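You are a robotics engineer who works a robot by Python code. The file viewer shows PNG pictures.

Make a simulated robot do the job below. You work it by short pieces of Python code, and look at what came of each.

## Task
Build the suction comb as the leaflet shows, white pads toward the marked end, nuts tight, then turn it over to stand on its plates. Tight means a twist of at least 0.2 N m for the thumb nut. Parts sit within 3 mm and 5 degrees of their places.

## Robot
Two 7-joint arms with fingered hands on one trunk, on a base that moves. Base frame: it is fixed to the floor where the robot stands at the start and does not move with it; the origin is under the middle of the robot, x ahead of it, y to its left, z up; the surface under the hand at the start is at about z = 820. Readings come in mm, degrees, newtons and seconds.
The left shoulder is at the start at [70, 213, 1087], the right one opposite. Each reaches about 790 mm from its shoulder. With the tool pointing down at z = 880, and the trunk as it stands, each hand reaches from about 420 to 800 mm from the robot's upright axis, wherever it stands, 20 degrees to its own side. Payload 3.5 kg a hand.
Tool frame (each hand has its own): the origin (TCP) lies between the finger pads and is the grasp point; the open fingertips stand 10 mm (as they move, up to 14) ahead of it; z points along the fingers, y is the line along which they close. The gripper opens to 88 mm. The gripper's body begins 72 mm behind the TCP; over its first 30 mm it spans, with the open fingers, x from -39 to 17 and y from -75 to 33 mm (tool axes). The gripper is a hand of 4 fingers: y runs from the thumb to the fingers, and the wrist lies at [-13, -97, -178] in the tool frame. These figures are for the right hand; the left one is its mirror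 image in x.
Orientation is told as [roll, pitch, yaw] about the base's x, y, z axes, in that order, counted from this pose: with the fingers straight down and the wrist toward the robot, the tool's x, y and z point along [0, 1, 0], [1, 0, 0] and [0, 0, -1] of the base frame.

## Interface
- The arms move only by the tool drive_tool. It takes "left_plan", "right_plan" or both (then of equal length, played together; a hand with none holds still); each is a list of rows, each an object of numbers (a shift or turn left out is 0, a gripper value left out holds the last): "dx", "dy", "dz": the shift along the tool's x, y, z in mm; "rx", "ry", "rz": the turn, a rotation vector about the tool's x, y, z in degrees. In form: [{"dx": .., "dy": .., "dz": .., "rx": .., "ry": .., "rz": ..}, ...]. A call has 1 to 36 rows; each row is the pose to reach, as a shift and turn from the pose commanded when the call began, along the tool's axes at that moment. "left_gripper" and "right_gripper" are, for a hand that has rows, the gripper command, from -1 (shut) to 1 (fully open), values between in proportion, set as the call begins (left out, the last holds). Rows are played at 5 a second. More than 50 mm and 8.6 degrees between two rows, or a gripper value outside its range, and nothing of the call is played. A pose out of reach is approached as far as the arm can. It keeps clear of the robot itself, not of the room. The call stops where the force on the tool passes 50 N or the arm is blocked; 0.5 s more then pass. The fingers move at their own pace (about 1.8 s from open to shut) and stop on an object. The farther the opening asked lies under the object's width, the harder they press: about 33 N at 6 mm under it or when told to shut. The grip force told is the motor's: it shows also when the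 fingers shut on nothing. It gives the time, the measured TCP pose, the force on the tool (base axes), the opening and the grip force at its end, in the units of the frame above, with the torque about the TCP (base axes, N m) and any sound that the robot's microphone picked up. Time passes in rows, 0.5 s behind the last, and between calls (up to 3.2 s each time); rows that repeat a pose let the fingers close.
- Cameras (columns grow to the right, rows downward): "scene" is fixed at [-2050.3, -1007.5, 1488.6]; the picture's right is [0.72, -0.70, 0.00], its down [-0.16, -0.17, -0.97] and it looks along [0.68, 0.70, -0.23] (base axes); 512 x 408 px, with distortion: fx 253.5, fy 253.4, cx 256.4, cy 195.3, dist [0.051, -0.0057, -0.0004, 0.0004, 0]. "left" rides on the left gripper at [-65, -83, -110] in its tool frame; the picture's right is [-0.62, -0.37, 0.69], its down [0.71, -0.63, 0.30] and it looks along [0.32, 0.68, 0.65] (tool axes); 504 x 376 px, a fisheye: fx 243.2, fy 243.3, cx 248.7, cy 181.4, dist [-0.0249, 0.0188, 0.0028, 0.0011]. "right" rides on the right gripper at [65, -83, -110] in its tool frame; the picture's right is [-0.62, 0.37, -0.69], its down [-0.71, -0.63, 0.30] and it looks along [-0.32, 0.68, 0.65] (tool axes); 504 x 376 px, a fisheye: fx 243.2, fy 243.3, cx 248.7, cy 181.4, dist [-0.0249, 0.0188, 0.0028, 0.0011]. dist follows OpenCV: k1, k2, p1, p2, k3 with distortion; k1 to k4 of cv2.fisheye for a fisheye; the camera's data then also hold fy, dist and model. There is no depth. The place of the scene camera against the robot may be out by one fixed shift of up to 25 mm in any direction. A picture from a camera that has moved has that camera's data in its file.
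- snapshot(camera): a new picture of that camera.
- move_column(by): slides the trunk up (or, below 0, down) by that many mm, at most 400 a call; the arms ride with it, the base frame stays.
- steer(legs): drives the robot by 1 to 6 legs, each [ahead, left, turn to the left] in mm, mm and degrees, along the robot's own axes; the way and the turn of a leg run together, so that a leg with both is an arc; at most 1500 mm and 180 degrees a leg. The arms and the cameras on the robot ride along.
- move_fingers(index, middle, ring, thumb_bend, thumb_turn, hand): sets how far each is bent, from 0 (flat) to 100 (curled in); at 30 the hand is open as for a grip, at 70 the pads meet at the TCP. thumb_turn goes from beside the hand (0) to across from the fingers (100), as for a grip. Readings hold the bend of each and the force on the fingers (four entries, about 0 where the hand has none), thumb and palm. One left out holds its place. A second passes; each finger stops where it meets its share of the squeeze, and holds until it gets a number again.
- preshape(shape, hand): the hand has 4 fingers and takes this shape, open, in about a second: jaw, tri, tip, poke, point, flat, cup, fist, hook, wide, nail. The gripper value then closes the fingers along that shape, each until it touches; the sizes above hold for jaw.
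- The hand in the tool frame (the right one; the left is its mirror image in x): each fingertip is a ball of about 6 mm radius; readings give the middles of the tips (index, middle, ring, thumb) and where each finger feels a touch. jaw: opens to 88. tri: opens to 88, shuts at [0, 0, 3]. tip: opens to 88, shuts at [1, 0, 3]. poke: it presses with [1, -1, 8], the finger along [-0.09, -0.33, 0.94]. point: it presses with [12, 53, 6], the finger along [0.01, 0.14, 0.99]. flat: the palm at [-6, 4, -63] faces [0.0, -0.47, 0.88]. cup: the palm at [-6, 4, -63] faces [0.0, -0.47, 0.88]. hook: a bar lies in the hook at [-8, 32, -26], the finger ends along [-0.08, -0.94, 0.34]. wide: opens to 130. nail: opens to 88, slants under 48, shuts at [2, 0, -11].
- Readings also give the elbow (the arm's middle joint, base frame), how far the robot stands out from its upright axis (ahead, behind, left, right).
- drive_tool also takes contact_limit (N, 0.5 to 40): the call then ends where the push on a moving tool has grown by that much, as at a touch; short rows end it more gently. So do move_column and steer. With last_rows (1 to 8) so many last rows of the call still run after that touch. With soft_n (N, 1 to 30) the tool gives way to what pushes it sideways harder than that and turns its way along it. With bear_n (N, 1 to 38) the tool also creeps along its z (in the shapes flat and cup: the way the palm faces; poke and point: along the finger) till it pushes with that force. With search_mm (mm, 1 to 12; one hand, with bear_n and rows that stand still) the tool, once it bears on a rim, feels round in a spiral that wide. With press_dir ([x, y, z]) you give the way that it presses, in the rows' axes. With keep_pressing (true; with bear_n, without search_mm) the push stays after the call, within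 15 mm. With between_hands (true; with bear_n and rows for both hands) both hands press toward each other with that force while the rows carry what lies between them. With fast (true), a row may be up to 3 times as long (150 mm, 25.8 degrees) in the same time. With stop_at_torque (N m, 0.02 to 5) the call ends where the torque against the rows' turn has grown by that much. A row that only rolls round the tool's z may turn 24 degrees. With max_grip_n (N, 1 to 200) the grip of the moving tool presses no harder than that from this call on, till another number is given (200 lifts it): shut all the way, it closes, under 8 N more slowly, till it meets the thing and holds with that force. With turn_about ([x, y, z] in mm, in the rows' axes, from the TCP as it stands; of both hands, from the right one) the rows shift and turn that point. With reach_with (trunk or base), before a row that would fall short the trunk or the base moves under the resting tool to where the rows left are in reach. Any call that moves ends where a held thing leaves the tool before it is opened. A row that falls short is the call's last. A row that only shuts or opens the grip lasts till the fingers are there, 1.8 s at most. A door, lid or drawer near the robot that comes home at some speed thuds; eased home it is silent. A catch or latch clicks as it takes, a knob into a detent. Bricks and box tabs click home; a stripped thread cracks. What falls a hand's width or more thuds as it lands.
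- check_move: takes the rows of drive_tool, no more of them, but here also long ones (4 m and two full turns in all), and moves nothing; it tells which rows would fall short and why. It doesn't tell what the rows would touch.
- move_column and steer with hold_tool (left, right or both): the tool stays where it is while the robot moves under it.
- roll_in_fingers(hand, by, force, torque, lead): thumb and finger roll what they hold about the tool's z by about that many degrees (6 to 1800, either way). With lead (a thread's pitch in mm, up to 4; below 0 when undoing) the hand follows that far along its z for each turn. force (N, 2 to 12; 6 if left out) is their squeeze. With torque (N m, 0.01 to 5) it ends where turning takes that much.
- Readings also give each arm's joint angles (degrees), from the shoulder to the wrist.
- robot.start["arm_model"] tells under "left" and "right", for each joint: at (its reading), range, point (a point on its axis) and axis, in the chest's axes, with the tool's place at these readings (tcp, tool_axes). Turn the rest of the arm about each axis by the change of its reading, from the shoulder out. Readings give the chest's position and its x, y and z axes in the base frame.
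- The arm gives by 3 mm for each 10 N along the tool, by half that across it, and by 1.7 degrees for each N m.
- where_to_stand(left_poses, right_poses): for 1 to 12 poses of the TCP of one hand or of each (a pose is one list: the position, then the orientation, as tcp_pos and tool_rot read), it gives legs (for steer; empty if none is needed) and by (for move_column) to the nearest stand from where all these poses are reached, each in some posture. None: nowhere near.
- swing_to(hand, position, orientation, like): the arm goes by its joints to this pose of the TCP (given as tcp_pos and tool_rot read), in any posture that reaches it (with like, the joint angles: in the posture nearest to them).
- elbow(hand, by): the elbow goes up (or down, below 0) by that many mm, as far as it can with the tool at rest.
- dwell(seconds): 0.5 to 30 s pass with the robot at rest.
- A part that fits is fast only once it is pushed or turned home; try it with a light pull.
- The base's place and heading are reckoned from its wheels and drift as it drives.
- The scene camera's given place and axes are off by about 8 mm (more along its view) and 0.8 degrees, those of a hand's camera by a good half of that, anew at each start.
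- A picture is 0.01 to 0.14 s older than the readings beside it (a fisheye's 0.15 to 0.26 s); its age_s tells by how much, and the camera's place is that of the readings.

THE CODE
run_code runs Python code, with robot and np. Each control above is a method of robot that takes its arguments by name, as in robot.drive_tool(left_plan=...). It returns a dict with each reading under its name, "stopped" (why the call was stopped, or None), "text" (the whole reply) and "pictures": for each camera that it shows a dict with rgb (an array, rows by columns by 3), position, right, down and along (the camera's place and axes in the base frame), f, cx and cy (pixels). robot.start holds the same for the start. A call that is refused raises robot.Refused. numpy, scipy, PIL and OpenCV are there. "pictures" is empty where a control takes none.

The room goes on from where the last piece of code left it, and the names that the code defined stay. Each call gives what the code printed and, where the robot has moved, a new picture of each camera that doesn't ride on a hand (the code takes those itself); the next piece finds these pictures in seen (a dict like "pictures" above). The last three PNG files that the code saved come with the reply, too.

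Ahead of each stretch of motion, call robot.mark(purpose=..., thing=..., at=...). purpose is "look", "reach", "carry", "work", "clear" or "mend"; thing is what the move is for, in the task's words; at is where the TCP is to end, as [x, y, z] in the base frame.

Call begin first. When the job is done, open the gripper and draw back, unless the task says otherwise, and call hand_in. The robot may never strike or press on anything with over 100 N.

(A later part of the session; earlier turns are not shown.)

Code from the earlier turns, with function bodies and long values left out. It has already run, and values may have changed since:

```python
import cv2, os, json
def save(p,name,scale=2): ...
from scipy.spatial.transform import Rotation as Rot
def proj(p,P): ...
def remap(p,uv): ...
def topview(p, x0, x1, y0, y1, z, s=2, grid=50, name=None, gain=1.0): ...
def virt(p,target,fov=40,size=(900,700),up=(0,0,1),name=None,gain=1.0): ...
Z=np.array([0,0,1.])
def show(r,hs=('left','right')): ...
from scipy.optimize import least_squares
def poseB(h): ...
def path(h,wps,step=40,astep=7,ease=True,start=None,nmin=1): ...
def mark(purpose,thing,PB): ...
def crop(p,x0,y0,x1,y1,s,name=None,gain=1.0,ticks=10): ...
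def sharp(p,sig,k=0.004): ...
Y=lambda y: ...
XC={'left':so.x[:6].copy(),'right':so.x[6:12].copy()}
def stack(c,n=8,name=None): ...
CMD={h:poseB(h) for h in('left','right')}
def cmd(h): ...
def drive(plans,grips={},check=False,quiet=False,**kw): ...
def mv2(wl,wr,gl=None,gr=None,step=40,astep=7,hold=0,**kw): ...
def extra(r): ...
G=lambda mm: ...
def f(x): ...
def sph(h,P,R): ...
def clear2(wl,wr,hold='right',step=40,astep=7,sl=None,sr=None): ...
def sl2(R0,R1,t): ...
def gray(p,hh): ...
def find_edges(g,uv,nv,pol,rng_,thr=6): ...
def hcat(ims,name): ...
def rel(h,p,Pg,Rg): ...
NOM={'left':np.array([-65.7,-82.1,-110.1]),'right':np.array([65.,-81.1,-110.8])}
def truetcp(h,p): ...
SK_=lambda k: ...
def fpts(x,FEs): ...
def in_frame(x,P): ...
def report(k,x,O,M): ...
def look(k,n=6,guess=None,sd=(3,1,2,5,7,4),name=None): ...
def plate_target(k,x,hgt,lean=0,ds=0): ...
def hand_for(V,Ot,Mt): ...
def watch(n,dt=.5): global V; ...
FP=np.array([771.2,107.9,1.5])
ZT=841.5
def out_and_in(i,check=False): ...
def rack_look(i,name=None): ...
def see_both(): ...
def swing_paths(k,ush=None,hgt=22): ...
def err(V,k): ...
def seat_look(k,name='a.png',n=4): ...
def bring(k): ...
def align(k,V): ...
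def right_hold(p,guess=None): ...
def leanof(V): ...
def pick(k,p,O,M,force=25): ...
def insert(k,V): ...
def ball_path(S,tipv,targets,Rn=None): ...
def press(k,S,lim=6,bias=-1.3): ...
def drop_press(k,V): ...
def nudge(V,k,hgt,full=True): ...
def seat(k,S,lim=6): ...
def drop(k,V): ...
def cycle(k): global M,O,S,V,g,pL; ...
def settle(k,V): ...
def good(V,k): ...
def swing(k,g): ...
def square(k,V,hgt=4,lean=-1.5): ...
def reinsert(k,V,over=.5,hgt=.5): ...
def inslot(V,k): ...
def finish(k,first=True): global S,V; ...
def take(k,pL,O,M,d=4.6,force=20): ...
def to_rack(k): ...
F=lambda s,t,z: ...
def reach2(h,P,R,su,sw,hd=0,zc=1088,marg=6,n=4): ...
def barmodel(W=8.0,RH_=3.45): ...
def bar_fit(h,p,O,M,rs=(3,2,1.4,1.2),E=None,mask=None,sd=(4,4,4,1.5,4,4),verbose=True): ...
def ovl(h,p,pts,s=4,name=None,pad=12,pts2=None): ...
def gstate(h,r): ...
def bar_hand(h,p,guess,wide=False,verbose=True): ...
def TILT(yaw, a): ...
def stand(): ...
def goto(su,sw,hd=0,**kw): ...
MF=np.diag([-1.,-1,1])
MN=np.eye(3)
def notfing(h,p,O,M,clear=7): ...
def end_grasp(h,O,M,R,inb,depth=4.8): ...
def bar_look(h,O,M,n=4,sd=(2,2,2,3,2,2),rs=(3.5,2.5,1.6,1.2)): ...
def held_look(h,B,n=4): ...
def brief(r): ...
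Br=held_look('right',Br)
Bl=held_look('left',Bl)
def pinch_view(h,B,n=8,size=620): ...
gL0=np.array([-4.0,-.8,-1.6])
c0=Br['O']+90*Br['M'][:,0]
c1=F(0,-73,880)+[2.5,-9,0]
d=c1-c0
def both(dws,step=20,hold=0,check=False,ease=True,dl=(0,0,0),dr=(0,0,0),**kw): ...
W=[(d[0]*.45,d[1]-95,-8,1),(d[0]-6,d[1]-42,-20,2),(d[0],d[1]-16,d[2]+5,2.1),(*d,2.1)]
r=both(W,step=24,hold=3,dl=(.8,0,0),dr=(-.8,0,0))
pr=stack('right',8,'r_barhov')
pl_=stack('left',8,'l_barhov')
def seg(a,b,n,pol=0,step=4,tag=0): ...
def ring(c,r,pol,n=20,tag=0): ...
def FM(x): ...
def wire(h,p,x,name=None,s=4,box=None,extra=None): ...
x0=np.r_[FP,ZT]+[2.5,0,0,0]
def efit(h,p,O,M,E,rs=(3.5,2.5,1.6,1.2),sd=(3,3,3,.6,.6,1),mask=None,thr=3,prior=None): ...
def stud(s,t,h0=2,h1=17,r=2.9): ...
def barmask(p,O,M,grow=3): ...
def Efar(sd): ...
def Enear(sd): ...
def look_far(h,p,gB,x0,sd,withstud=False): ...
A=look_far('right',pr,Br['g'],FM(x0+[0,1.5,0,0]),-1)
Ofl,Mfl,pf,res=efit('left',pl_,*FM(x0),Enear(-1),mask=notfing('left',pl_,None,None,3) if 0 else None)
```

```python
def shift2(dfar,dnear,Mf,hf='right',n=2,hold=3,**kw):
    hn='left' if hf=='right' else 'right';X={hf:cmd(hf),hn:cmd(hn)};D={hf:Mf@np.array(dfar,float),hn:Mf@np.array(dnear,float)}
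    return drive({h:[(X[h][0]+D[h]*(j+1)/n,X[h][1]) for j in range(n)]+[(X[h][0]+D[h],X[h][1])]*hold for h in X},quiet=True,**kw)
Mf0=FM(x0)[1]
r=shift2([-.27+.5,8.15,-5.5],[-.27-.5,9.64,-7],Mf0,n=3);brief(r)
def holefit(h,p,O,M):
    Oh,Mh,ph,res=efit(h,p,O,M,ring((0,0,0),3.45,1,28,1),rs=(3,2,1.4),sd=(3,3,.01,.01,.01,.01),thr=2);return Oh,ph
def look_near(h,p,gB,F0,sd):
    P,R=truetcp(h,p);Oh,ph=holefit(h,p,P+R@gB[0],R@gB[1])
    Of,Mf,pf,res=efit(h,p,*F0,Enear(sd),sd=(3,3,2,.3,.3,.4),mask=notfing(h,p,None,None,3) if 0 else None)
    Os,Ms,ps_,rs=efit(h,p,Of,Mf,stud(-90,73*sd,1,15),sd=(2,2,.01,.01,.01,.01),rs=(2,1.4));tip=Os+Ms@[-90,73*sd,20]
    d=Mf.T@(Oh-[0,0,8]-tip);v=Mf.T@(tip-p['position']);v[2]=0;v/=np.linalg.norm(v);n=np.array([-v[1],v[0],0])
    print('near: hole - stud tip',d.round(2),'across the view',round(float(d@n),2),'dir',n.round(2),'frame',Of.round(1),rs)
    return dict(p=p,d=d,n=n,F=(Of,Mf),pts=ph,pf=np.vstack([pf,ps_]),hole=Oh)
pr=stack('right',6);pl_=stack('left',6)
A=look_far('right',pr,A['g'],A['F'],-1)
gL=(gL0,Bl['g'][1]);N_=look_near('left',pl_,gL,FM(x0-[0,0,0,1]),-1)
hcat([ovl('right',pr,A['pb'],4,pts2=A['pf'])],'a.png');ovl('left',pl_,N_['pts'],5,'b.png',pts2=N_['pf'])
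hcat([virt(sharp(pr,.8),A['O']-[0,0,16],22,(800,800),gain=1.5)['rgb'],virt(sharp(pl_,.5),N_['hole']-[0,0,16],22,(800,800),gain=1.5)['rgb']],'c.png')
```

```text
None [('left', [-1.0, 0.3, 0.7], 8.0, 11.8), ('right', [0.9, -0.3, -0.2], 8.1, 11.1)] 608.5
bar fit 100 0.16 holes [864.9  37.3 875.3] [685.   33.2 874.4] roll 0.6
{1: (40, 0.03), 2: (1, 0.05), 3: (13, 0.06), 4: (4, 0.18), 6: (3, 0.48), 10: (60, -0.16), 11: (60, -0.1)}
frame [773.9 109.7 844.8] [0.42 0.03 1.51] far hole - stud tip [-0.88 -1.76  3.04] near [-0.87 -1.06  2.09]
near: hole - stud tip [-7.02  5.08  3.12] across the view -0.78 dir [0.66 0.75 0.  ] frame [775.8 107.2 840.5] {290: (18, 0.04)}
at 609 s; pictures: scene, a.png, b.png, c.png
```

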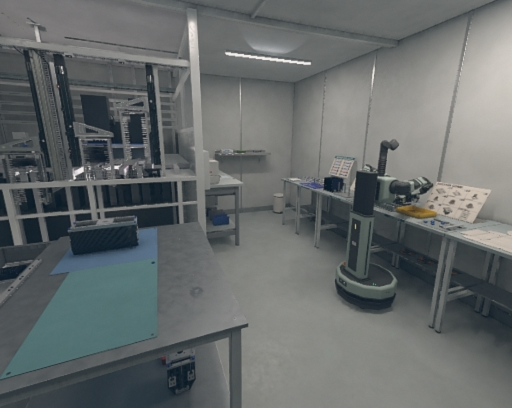

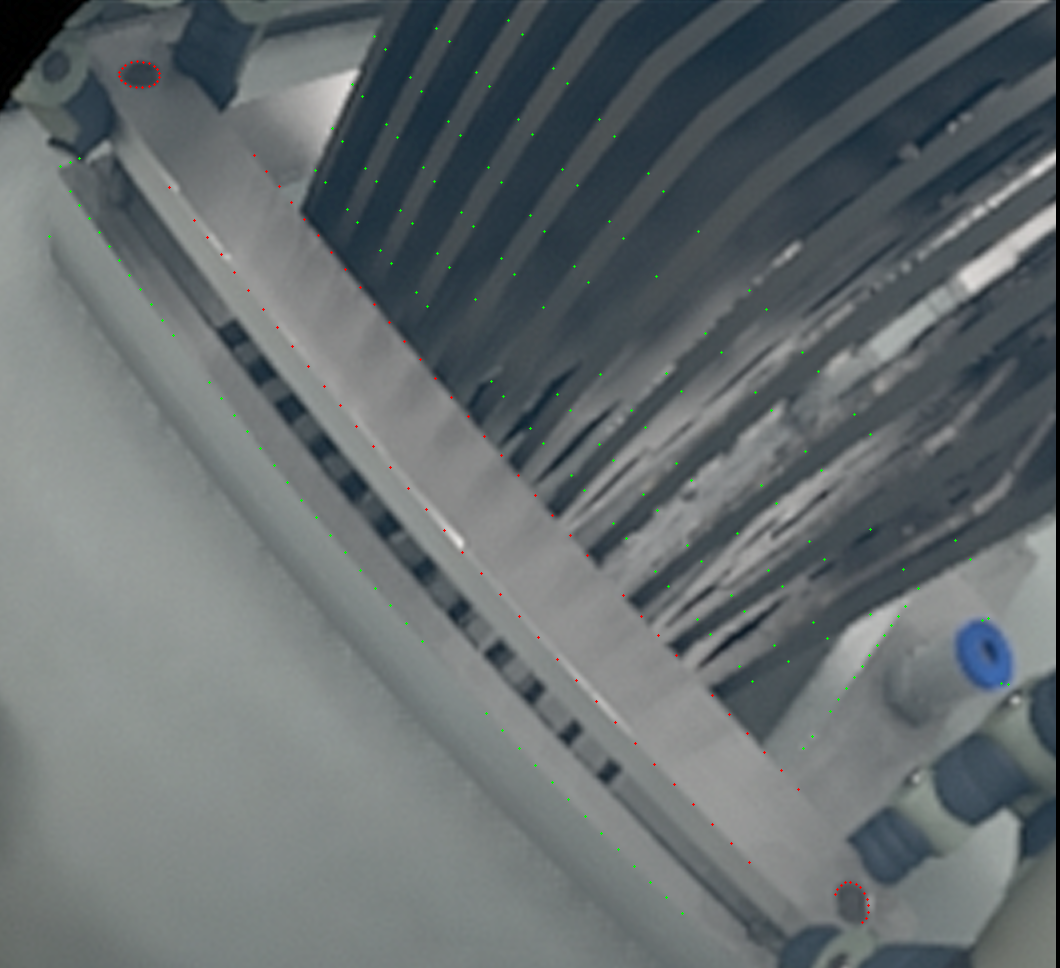

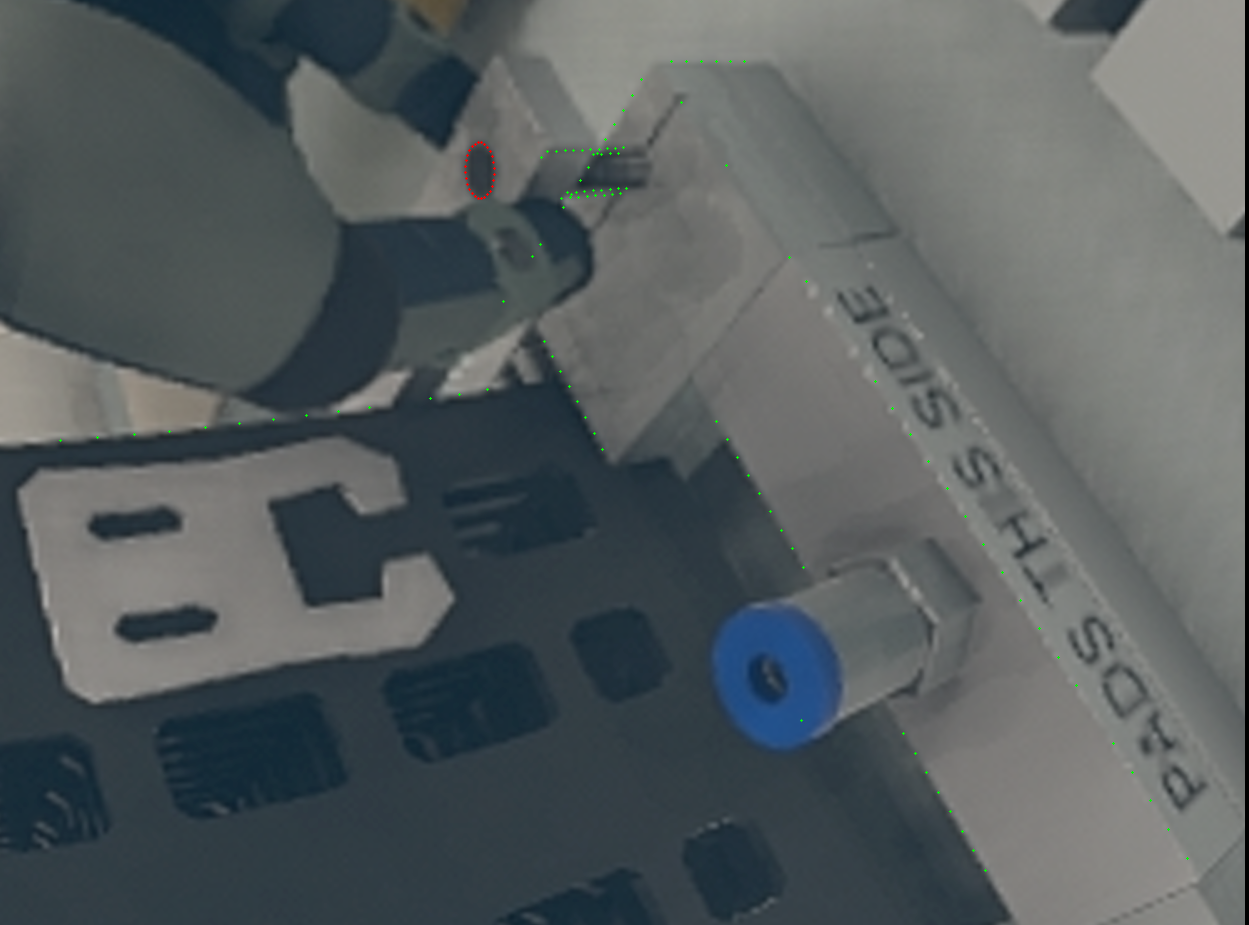

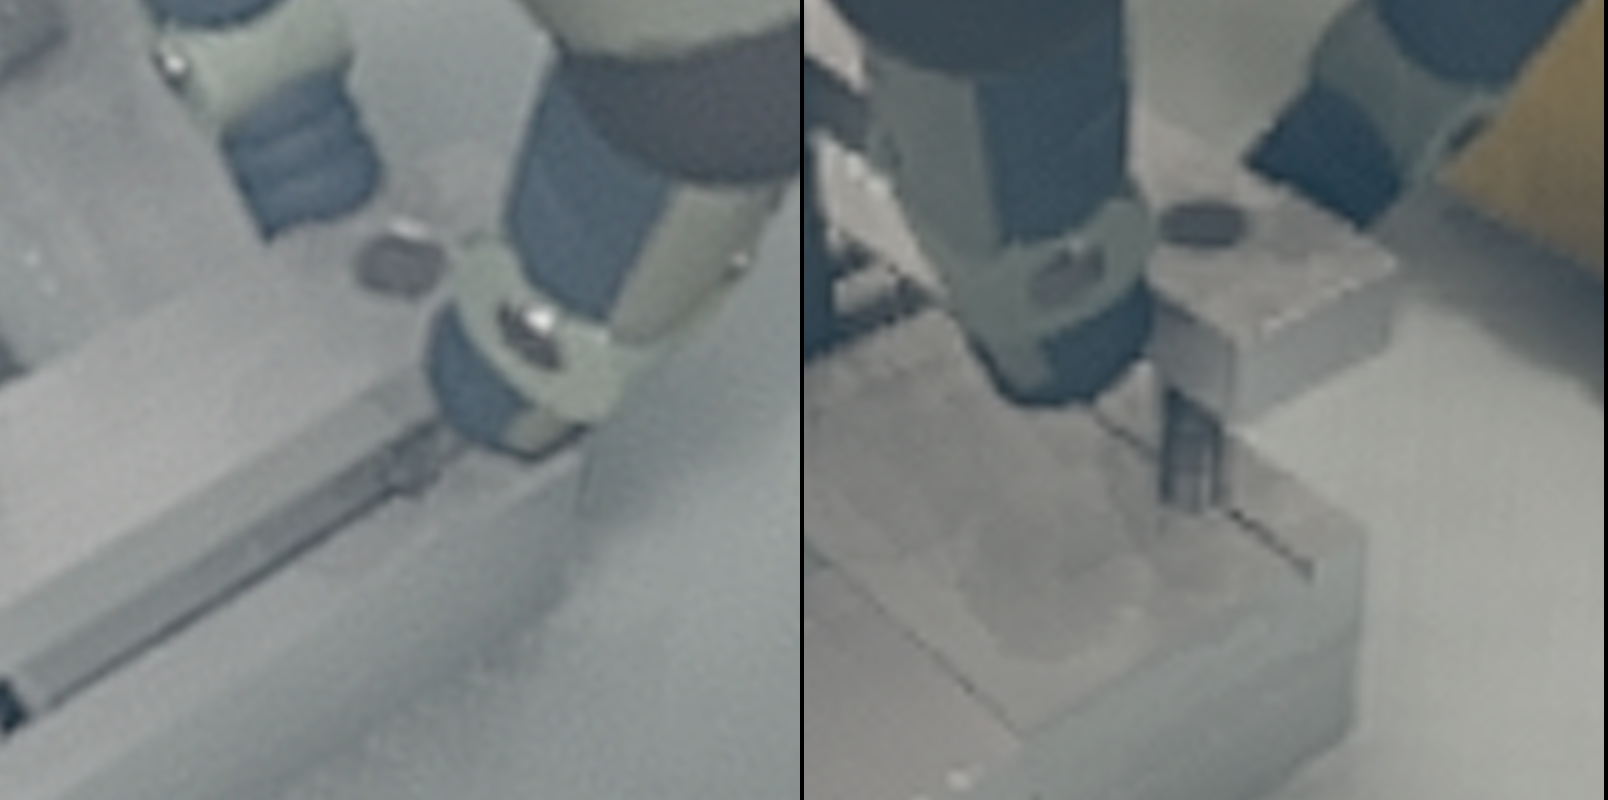

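```python
def upview(h,p,C,half=9,z0=-42,z1=8,s=16):
    """the upright plane through C that faces the camera; x to the right in mm"""
    v=C-p['position'];v[2]=0;v/=np.linalg.norm(v);r_=np.array([v[1],-v[0],0])
    X,Zz=np.meshgrid(np.arange(-half,half,1/s),np.arange(z1,z0,-1/s));im=remap(sharp(p,.8 if h=='right' else .5,.01),proj(p,C+X[...,None]*r_+Zz[...,None]*Z)).astype(float)
    lo,hi=np.percentile(im,[1,99.5]);im=np.ascontiguousarray(np.clip((im-lo)/(hi-lo)*255,0,255).astype(np.uint8))
    for x in range(-8,9):
        for y in range(0,im.shape[0],80): cv2.line(im,(int((x+half)*s),y),(int((x+half)*s),y+(14 if x==0 else 8 if x in(-3,3) else 3)),(255,0,0),1)
    return im,r_
pr=stack('right',16);pl_=stack('left',16)
A=look_far('right',pr,A['g'],A['F'],-1);N_=look_near('left',pl_,gL,FM(x0-[0,0,0,1]),-1)
vs=[upview('right',pr,A['O']),upview('right',pr,A['O']+180*A['M'][:,0]),upview('left',pl_,N_['hole'])];hcat([v[0] for v in vs],'a.png');print([(Mf0.T@v[1]).round(2) for v in vs])
```

```text
bar fit 98 0.15 holes [864.7  37.1 875.6] [684.8  33.3 874.3] roll 0.6
{1: (40, 0.01), 2: (1, 0.01), 3: (14, 0.07), 4: (4, 0.18), 6: (3, 0.55), 10: (60, -0.14), 11: (62, -0.09)}
frame [773.9 109.7 844.9] [0.35 0.02 1.53] far hole - stud tip [-1.04 -1.97  3.21] near [-1.04 -0.93  1.84]
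near: hole - stud tip [-6.73  4.99  3.44] across the view -0.71 dir [0.66 0.75 0.  ] frame [776.  107.3 839.8] {290: (16, -0.12)}
[array([ 0.79, -0.61,  0.  ]), array([0.57, 0.82, 0.  ]), array([-0.66, -0.75,  0.  ])]
at 609 s; pictures: a.png
```

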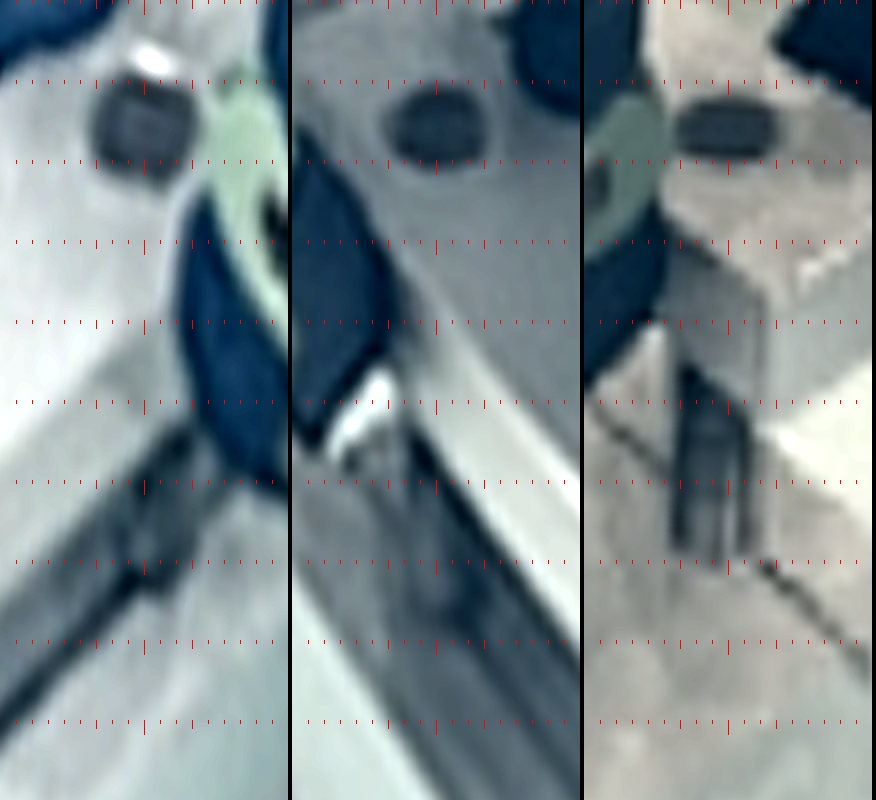

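```python
def lower2(dfar,dnear,Mf,zs,hf='right',lim=2.5):
    hn='left' if hf=='right' else 'right';X={hf:cmd(hf),hn:cmd(hn)};D={hf:Mf@np.array(dfar,float),hn:Mf@np.array(dnear,float)}
    r=drive({h:[(X[h][0]+D[h]-[0,0,z],X[h][1]) for z in zs] for h in X},contact_limit=lim,quiet=True);brief(r);print('went',[(poseB(h)[0]-X[h][0]).round(1) for h in(hf,hn)],'snap' in r['text']);return r
mark('work','the first bar',F(90,-73,852))
r=lower2([1.7,.9,-.6],[1.4,0,0],Mf0,(1,2.5,4.5,7,10,13,16))
pr=stack('right',6);pl_=stack('left',6);A=look_far('right',pr,A['g'],A['F'],-1)
P,R=truetcp('left',pl_)
hcat([virt(sharp(pr,.8),A['O']-[0,0,10],22,(800,800),gain=1.5)['rgb'],virt(sharp(pl_,.5),P-[0,0,10],22,(800,800),gain=1.5)['rgb']],'c.png')
```

```text
None [('left', [-0.0, 0.6, -0.3], 8.2, 11.8), ('right', [0.3, 0.2, -1.3], 7.9, 11.3)] 610.4
went [array([  1.8,   1.5, -17.5]), array([  2.5,  -0. , -15.7])] False
bar fit 90 0.14 holes [867.   39.8 858.8] [687.1  33.5 859.8] roll -0.1
{1: (44, -0.03), 2: (4, 0.02), 3: (13, 0.05), 4: (2, 0.51), 10: (53, -0.17), 11: (58, -0.1)}
frame [772.7 110.5 845.1] [0.29 0.09 1.61] far hole - stud tip [  2.25  -0.24 -13.77] near [  2.25  -1.52 -12.99]
at 610 s; pictures: scene, c.png
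```

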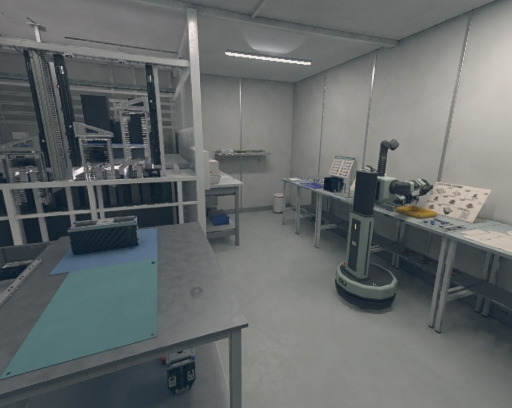

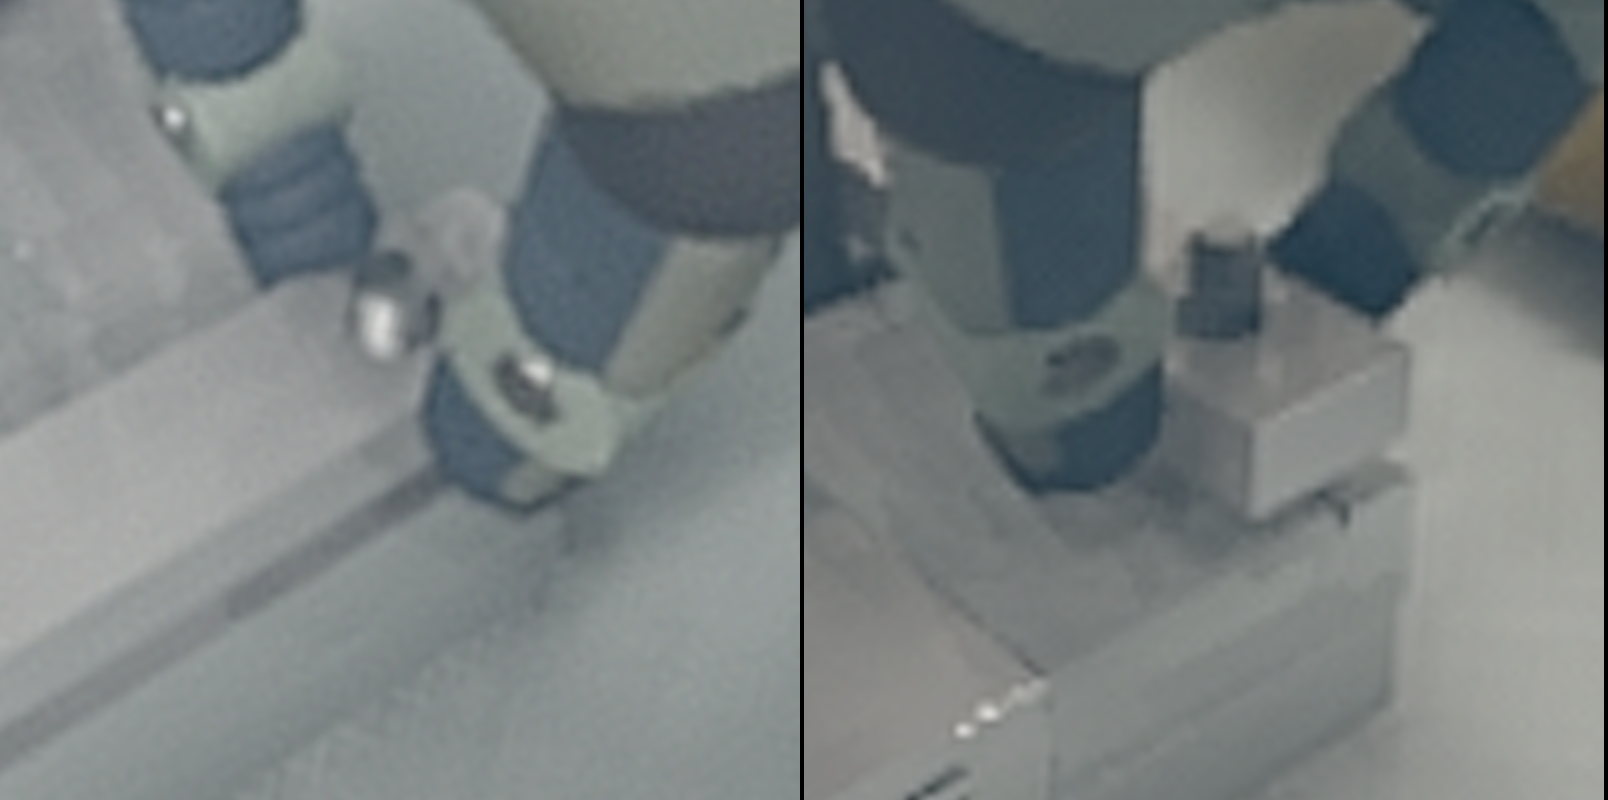

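```python
r=lower2([-.5,0,0],[-.5,0,0],Mf0,(2,4,6,8))
print(r.get('left_touch'),r.get('right_touch'));extra(r)
L_,R_=cmd('left'),cmd('right')
r=drive({'left':[L_]*2,'right':[R_]*2},{'left':G(26),'right':G(26)},quiet=True);brief(r);extra(r)
pr=stack('right',6);pl_=stack('left',6);A=look_far('right',pr,A['g'],A['F'],-1)
P,R=truetcp('left',pl_)
hcat([virt(sharp(pr,.8),A['O']-[0,0,5],22,(800,800),gain=1.5)['rgb'],virt(sharp(pl_,.5),P-[0,0,5],22,(800,800),gain=1.5)['rgb']],'c.png')
```

```text
stopped in row 2 (left hand): the force on the tool changed by as much as was asked; the commanded pose now lies on the row's line, as far along as the tool got [('left', [0.3, 0.9, -0.8], 7.7, 12.2), ('right', [-0.8, -1.1, -0.7], 8.0, 11.3)] 611.4
went [array([-0.9,  0.5, -0.5]), array([ 0.3,  0.1, -0.2])] False
[[-0.5, 8.6, 2.9], None, None, [0.6, -8.7, 2.4]] [[1.0, 7.2, 3.8], None, None, [-0.1, -8.5, 1.1]]
   > left_touch: [[-0.5, 8.6, 2.9], -, -, [0.6, -8.7, 2.4]]
   > right_touch: [[1.0, 7.2, 3.8], -, -, [-0.1, -8.5, 1.1]]
None [('left', [0.0, 0.2, -0.2], 0.0, 24.9), ('right', [0.6, -0.3, 0.5], 0.1, 28.3)] 612.9
bar fit 58 0.29 holes [868.4  41.7 858.7] [688.6  32.4 856.1] roll 6.5
{1: (23, 0.0), 2: (1, -0.28), 3: (16, -0.01), 4: (3, 0.78), 10: (57, -0.13), 11: (59, -0.08)}
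frame [774.3 109.6 844.5] [-0.29 -0.04  1.6 ] far hole - stud tip [  2.22   1.51 -14.14] near [  2.29  -2.76 -16.66]
at 613 s; pictures: scene, c.png
```

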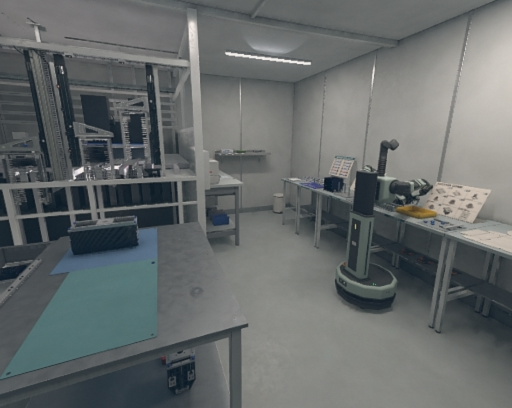

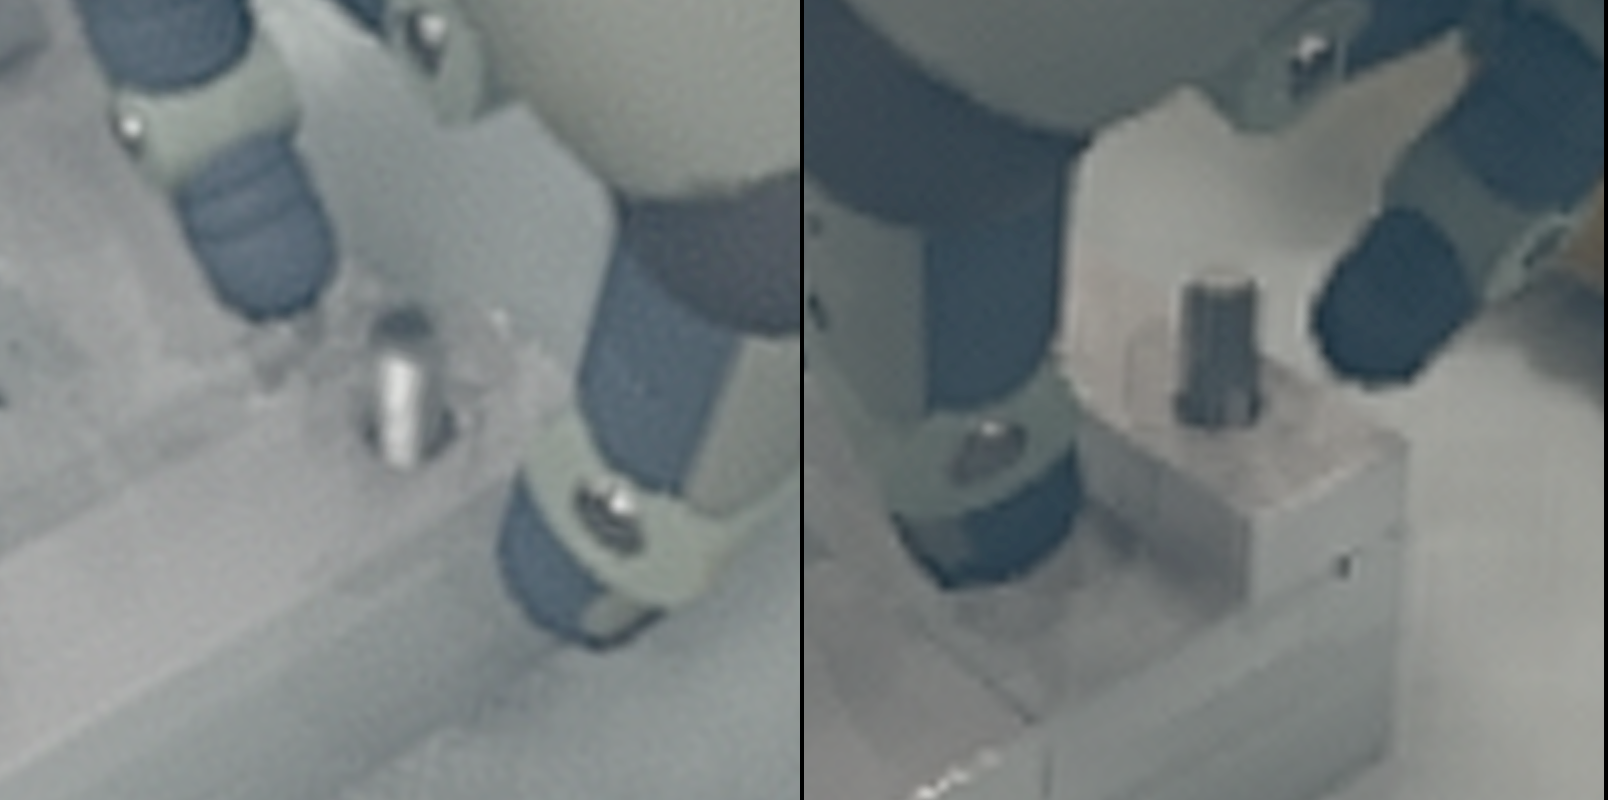

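```python
print([l for l in r['text'].split('\n') if 'sound' in l or 'hear' in l])
L_,R_=cmd('left'),cmd('right');mark('work','the first bar',R_[0])
zs=(6,7,7,3,0,-3,-5)
r=drive({'left':[(L_[0]+[0,0,z],L_[1]) for z in zs],'right':[(R_[0]+[0,0,z],R_[1]) for z in zs]},{'left':G(6),'right':G(6)},quiet=True);brief(r);extra(r);print(r['left_finger forces'],r['right_finger forces'])
pr=stack('right',6);pl_=stack('left',6);P,R=truetcp('left',pl_)
hcat([virt(sharp(pr,.8),A['O']-[0,0,5],22,(800,800),gain=1.5)['rgb'],virt(sharp(pl_,.5),P-[0,0,5],22,(800,800),gain=1.5)['rgb']],'c.png')
```

```text
[]
None [('left', [-1.5, 1.1, 17.5], 12.2, 5.3), ('right', [2.0, 0.2, 8.8], 10.2, 8.2)] 614.8
   > left_touch: [[-1.7, 4.7, 6.3], -, -, [0.7, -9.1, 6.4]]
   > right_touch: [[-0.8, 6.9, 8.2], -, -, [-1.7, -6.7, 7.0]]
[12.2, 0.0, 0.1, 0.1, 10.7, 0.0] [10.2, 0.0, 0.0, 0.0, 9.4, 0.0]
at 615 s; pictures: scene, c.png
```

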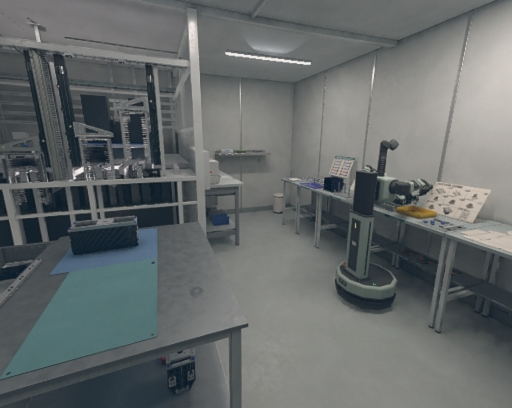

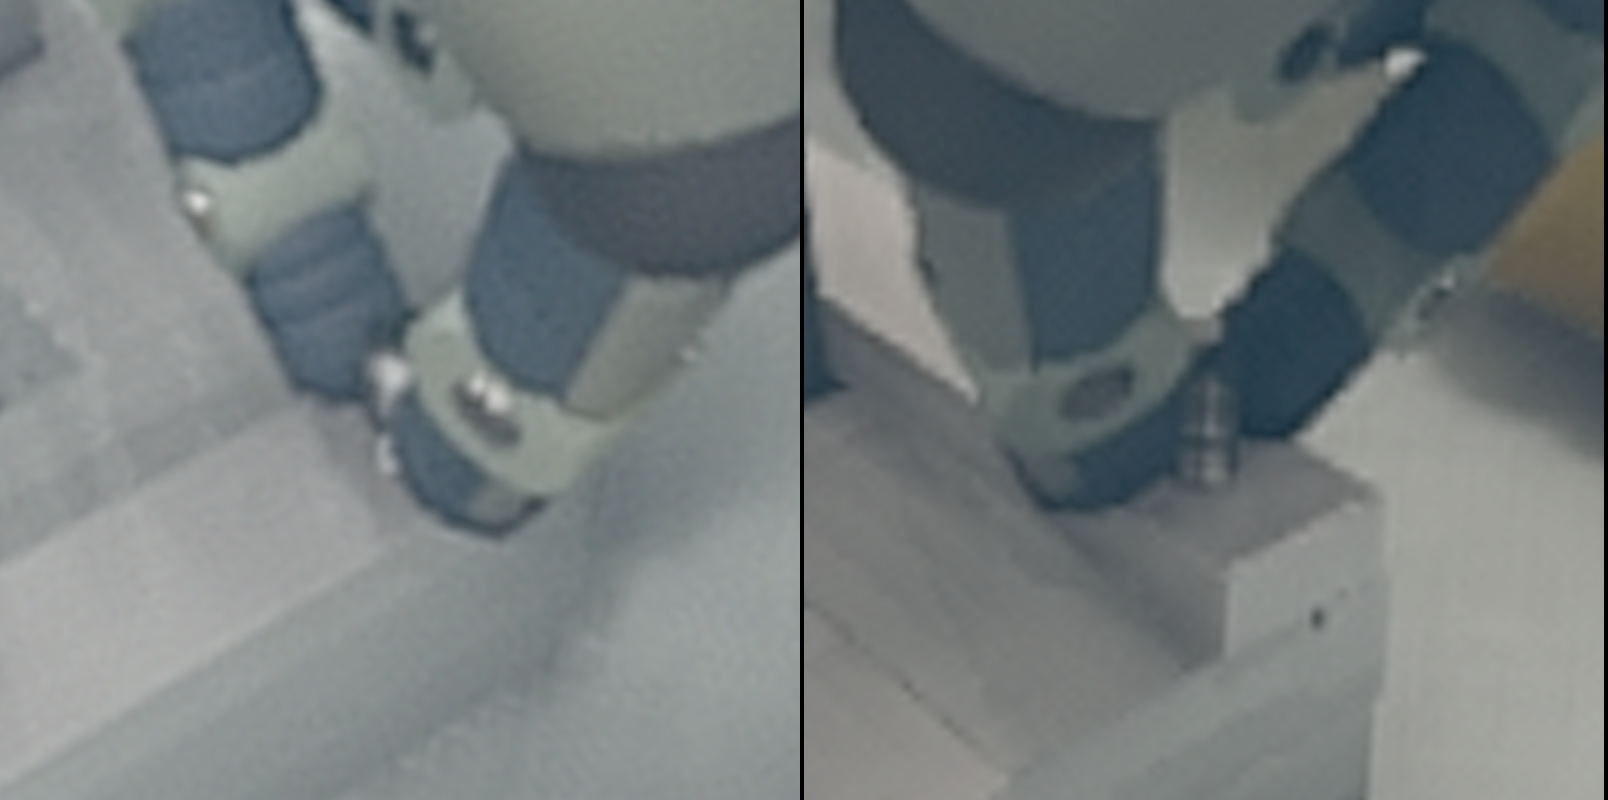

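```python
P2=(140,-330,-15)
print([round(reach2(h,np.array(P,float),R,*P2)[1]) for h,P,R in(('left',[645,-517,846],Y(-90)),('right',[467,-517,846],TILT(90,20)),('left',[645,-517,920],Y(-90)),('right',[467,-517,920],TILT(90,20)))])
def carried(P,R,st):
    """where a pose that is wanted at the stand st lies now, if the arm rides along"""
    c,h0=stand();Q=Rot.from_euler('z',h0-st[2],degrees=True).as_matrix();return np.r_[c,0]+Q@(np.array(P,float)-[st[0],st[1],0]),Q@R
Lp=carried([645,-517,900],Y(-90),P2);Rp=carried(np.array([467,-517,846])-TILT(90,20)[:,2]*55,TILT(90,20),P2);print(Lp[0].round(),Rp[0].round())
L_,R_=cmd('left'),cmd('right')
wr=[(R_[0]+[0,0,28],R_[1]),(np.array([850,-25,905.]),R_[1]),(np.array([770,-190,930.]),sl2(R_[1],Rp[1],.4)),(np.array([640,-200,915.]),Rp[1]),Rp]
wl=[(L_[0]+[-4,0,28],L_[1]),(np.array([672,20,915.]),L_[1]),(np.array([690,-5,935.]),sl2(L_[1],Lp[1],.5)),(np.array([770,-45,925.]),Lp[1]),Lp]
print(clear2(wl,wr,None,step=30)[0]);print(mv2(wl,wr,step=30,check=True))
def boxdist(c,r_):
    """clearance of spheres to the stack"""
    q=in_frame(np.r_[FP,ZT]+[2.5,0,0,0],c);ds=np.maximum(np.abs(q[:,0])-56,0);dz=np.maximum(q[:,2]-141,0);dt=np.maximum(np.abs(q[:,1])-62,0)
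    ch=(np.abs(q[:,1])-62)*.846+(q[:,2]-94)*.533;d2=np.maximum(np.hypot(dt,dz),ch);return (np.hypot(ds,np.maximum(d2,0))-r_).min()
def leafdist(c,r_):
    n=np.array([-261,0,155.]);n/=np.linalg.norm(n);d=(c-[823,0,819])@n;side=np.maximum(np.maximum(c[:,1]+62,-484-c[:,1]),0);return (np.hypot(np.maximum(d,0),side)-r_).min()
def room(h,ps): return np.array([[boxdist(*sph(h,*p_)),leafdist(*sph(h,*p_))] for p_ in ps]).T.round().astype(int)
n=max(len(path(h,w,30,7,start=CMD[h])) for h,w in(('left',wl),('right',wr)))
for h,w in(('left',wl),('right',wr)): print(room(h,path(h,w,30,7,True,CMD[h],n)))
```

```text
[0, 0, 0, 0]
[798. -79. 900.] [ 608. -130.  898.]
[104 109 115 123 118 100  84  72  62  60  56  54  70  98 130 137 123 114 112]
every row is in reach
True
[[ 15  18  22  29  34  33  33  36  33  31  32  32  37  42  46  51  56  53  52]
 [144 152 159 166 169 164 160 155 144 131 117 104  91  78  66  56  45  38  35]]
[[ 15  14  10  23  41  64  89 114 139 164 178 180 184 193 205 194 178 169 165]
 [ 18  19  21  16  21  26  38  51  64  77  95 119 143 166 188 198 205 209 211]]
at 615 s; pictures: scene
```

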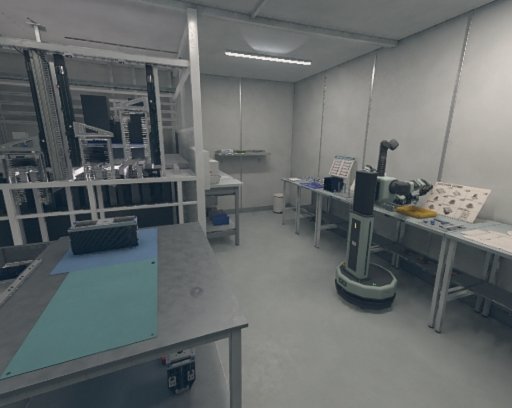

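```python
mark('clear','the first bar',Rp[0])
r=mv2(wl,wr,gl=G(27),gr=G(27),step=30,quiet=True);brief(r)
mark('reach','the second bar',[645,-517,900])
r=goto(*P2);show(r)
pr=stack('right',6);pl_=stack('left',6)
hcat([topview(sharp(pl_,.5),430,680,-570,-440,847,3.6,20),topview(sharp(pr,.8),430,680,-570,-440,847,3.6,20)],'a.png')
```

```text
None [('left', [-0.5, -0.7, -0.1], 0.1, 28.5), ('right', [0.3, 0.0, -0.4], 0.0, 28.3)] 619.7
leg [ -81.2 -315.9  -14.9] -> [ 135.1 -330.4] -15.1 None [ 139.5 -329.4 1094.9] 622.4
t 622.4 stopped None
left B [ 645.2 -517.7  889.4] rpyB [ -0.2   0.6 -90.2] F [-0.5 -0.2 -0.2] T [ 0.02 -0.01 -0.01] open 28.5 grip 0.1 q [109.2, 11.8, 62.4, 78.6, 30.6, -23.5, -82.6]
right B [ 446.9 -518.2  896.4] rpyB [-20.2  -0.2  89.6] F [-0.   0.3  0.7] T [ 0.04 -0.    0.05] open 28.3 grip 0.0 q [147.0, 39.0, 18.7, 140.3, 1.0, -7.9, -117.4]
at 622 s; pictures: scene, a.png
```

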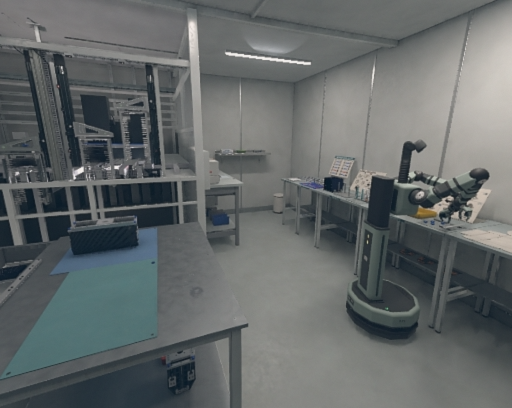

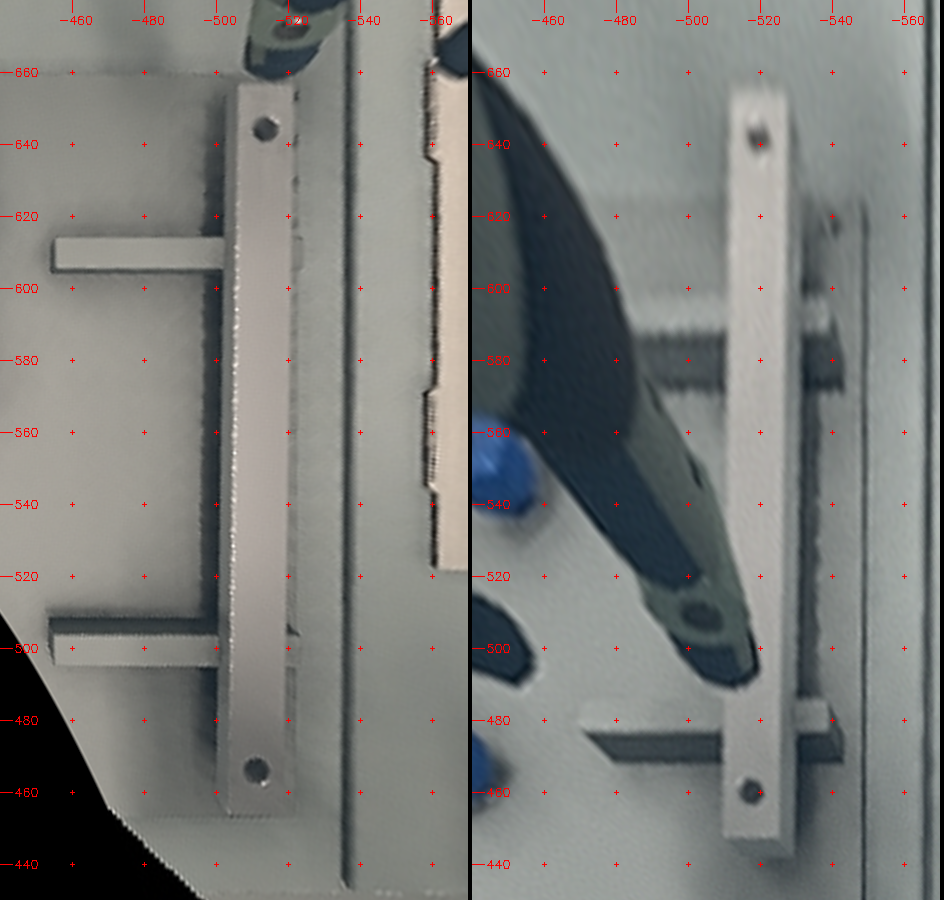

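```python
Rz=lambda a:Rot.from_euler('z',a,degrees=True).as_matrix()
Ol,Ml,ptl=bar_fit('left',pl_,np.array([644.8,-514.2,845.8]),MF@Rz(-.85),mask=lambda E,uv:E[:,0]>-6,sd=(3,3,3,1,.6,2))
Or,Mr,ptr=bar_fit('right',pr,np.array([460,-518,847.6]),MN@Rz(-.7),mask=lambda E,uv:((E[:,0]<20)|(E[:,0]>60)|(E[:,1]<0)),sd=(3,3,3,1,.6,2))
yaw=np.degrees(np.arctan2(Mr[1,0],Mr[0,0]));print(yaw)
Rl_=Y(-90+yaw);Rr_=Rz(yaw)@TILT(90,20)
Tl=rel('left',pl_,end_grasp('left',Ol,Ml,Rl_,-.5,4.8),Rl_);Tr=rel('right',pr,end_grasp('right',Or,Mr,Rr_,4.5,5.3),Rr_);print(Tl[0].round(1),Tr[0].round(1))
mark('reach','the second bar',Tl[0])
r=mv2([(Tl[0]+[0,0,17],Tl[1]),Tl],[(Tr[0]+[-4,0,17],Tr[1]),Tr],step=10,hold=3,quiet=True);print(r['stopped'],r.get('left_touch'),r.get('right_touch'))
Bl=bar_look('left',Ol,Ml);Br=bar_look('right',Or,Mr)
hcat([ovl('left',Bl['p'],Bl['pts'],3),ovl('right',Br['p'],Br['pts'],5)],'b.png')
```

```text
bar fit 143 0.1 holes [ 645.8 -515.8  842.8] [ 465.9 -510.9  847.1] roll -2.2
bar fit 149 0.09 holes [ 460.7 -516.9  846.2] [ 640.7 -519.8  847.4] roll -0.6
-0.920452512218447
[ 645.9 -517.5  840.3] [ 463.6 -513.9  845.7]
None None None
bar fit 115 0.15 holes [ 646.9 -514.5  844.3] [ 466.9 -512.7  844.2] roll -1.7
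  balls on the bar [[-0.6, 21.7, -5.3], [-2.1, -17.5, -6.9]]
bar fit 122 0.16 holes [ 460.2 -515.4  847. ] [ 640.2 -517.4  846.7] roll -0.7
  balls on the bar [[5.4, 20.6, -5.0], [4.8, -20.6, -6.0]]
at 625 s; pictures: scene, b.png
```

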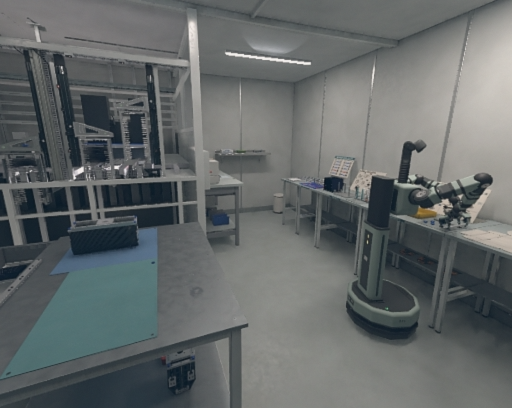

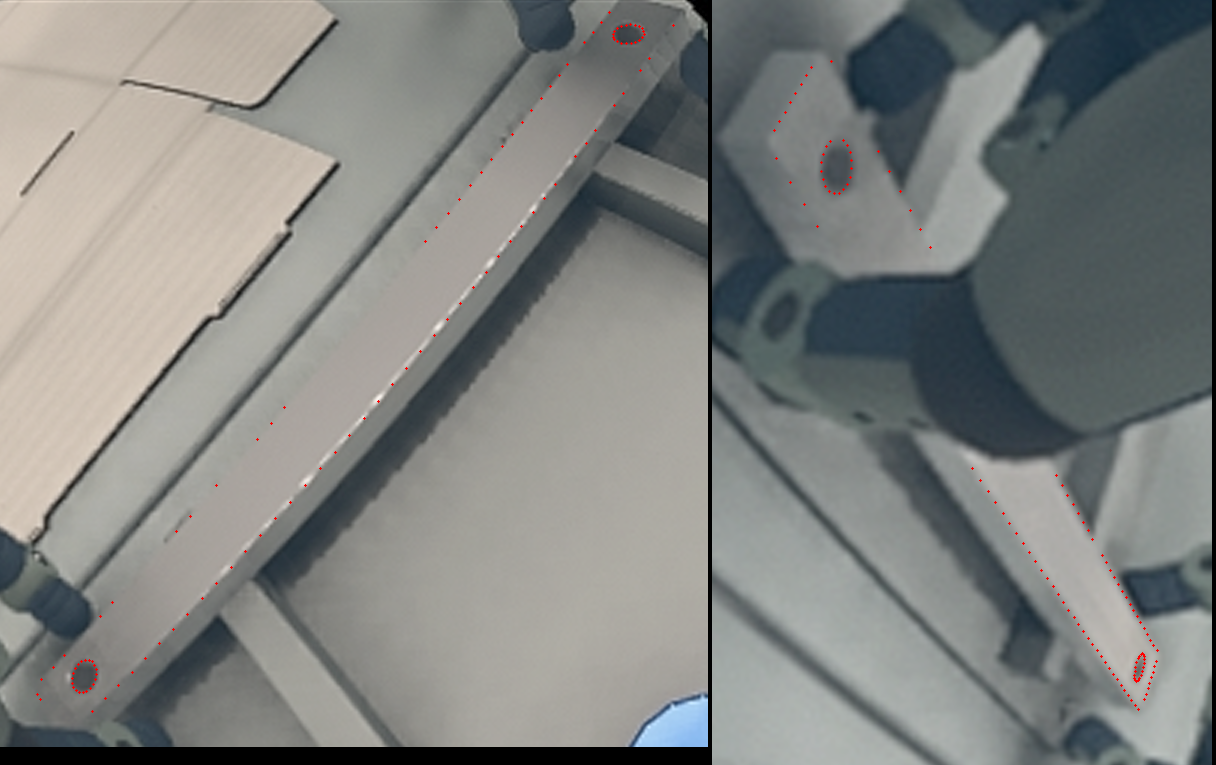

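```python
L_,R_=cmd('left'),cmd('right');L_=(L_[0]+[0,1.8,1.2],L_[1])
r=drive({'left':[L_]*4,'right':[R_]*4},{'left':-1,'right':-1},max_grip_n=6,quiet=True);gstate('left',r);gstate('right',r)
assert r['left_finger forces'][0]>2.5 and r['right_finger forces'][0]>2.5
mark('carry','the second bar',F(90,73,880))
r=both([(0,0,8),(0,0,72)],step=10,hold=1,max_grip_n=8);brief(r)
Bl=held_look('left',Bl);Br=held_look('right',Br)
hcat([pinch_view('left',Bl),pinch_view('right',Br)],'a.png')
```

```text
None 5.5 [4.8, 0.0, 0.0, 0.0, 4.8, 0.0] touch [[-2.2, 9.2, 3.7], None, None, [0.5, -6.9, 2.2]] tips [[-0.8, 12.1, 3.2], [7.1, -3.6, -42.6], [20.8, -5.4, -48.4], [0.4, -12.3, 2.2]] [-0.09, 0.16, 0.14] [0. 0. 0.] 625.8
None 5.6 [4.7, 0.0, 0.0, 0.0, 4.6, 0.0] touch [[-0.4, 8.3, 2.7], None, None, [-0.6, -8.1, 1.9]] tips [[0.8, 12.2, 2.7], [-7.7, -3.2, -41.7], [-20.4, -5.5, -49.3], [-0.5, -12.9, 2.2]] [-0.22, -0.21, -0.07] [ 0.04 -0.    0.01] 625.8
None [('left', [0.6, 0.7, -0.1], 6.7, 13.0), ('right', [0.2, -0.8, 0.1], 6.6, 13.4)] 628.1
bar fit 97 0.12 holes [ 644.4 -512.8  917.4] [ 464.5 -510.6  918.9] roll -2.7
  balls on the bar [[-2.3, 14.2, -5.9], [-2.2, -8.6, -6.1]]
bar fit 122 0.17 holes [ 460.7 -515.3  919.4] [ 640.7 -517.5  919.1] roll -1.3
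  balls on the bar [[3.2, 10.3, -5.2], [4.1, -13.9, -4.4]]
at 628 s; pictures: scene, a.png
```

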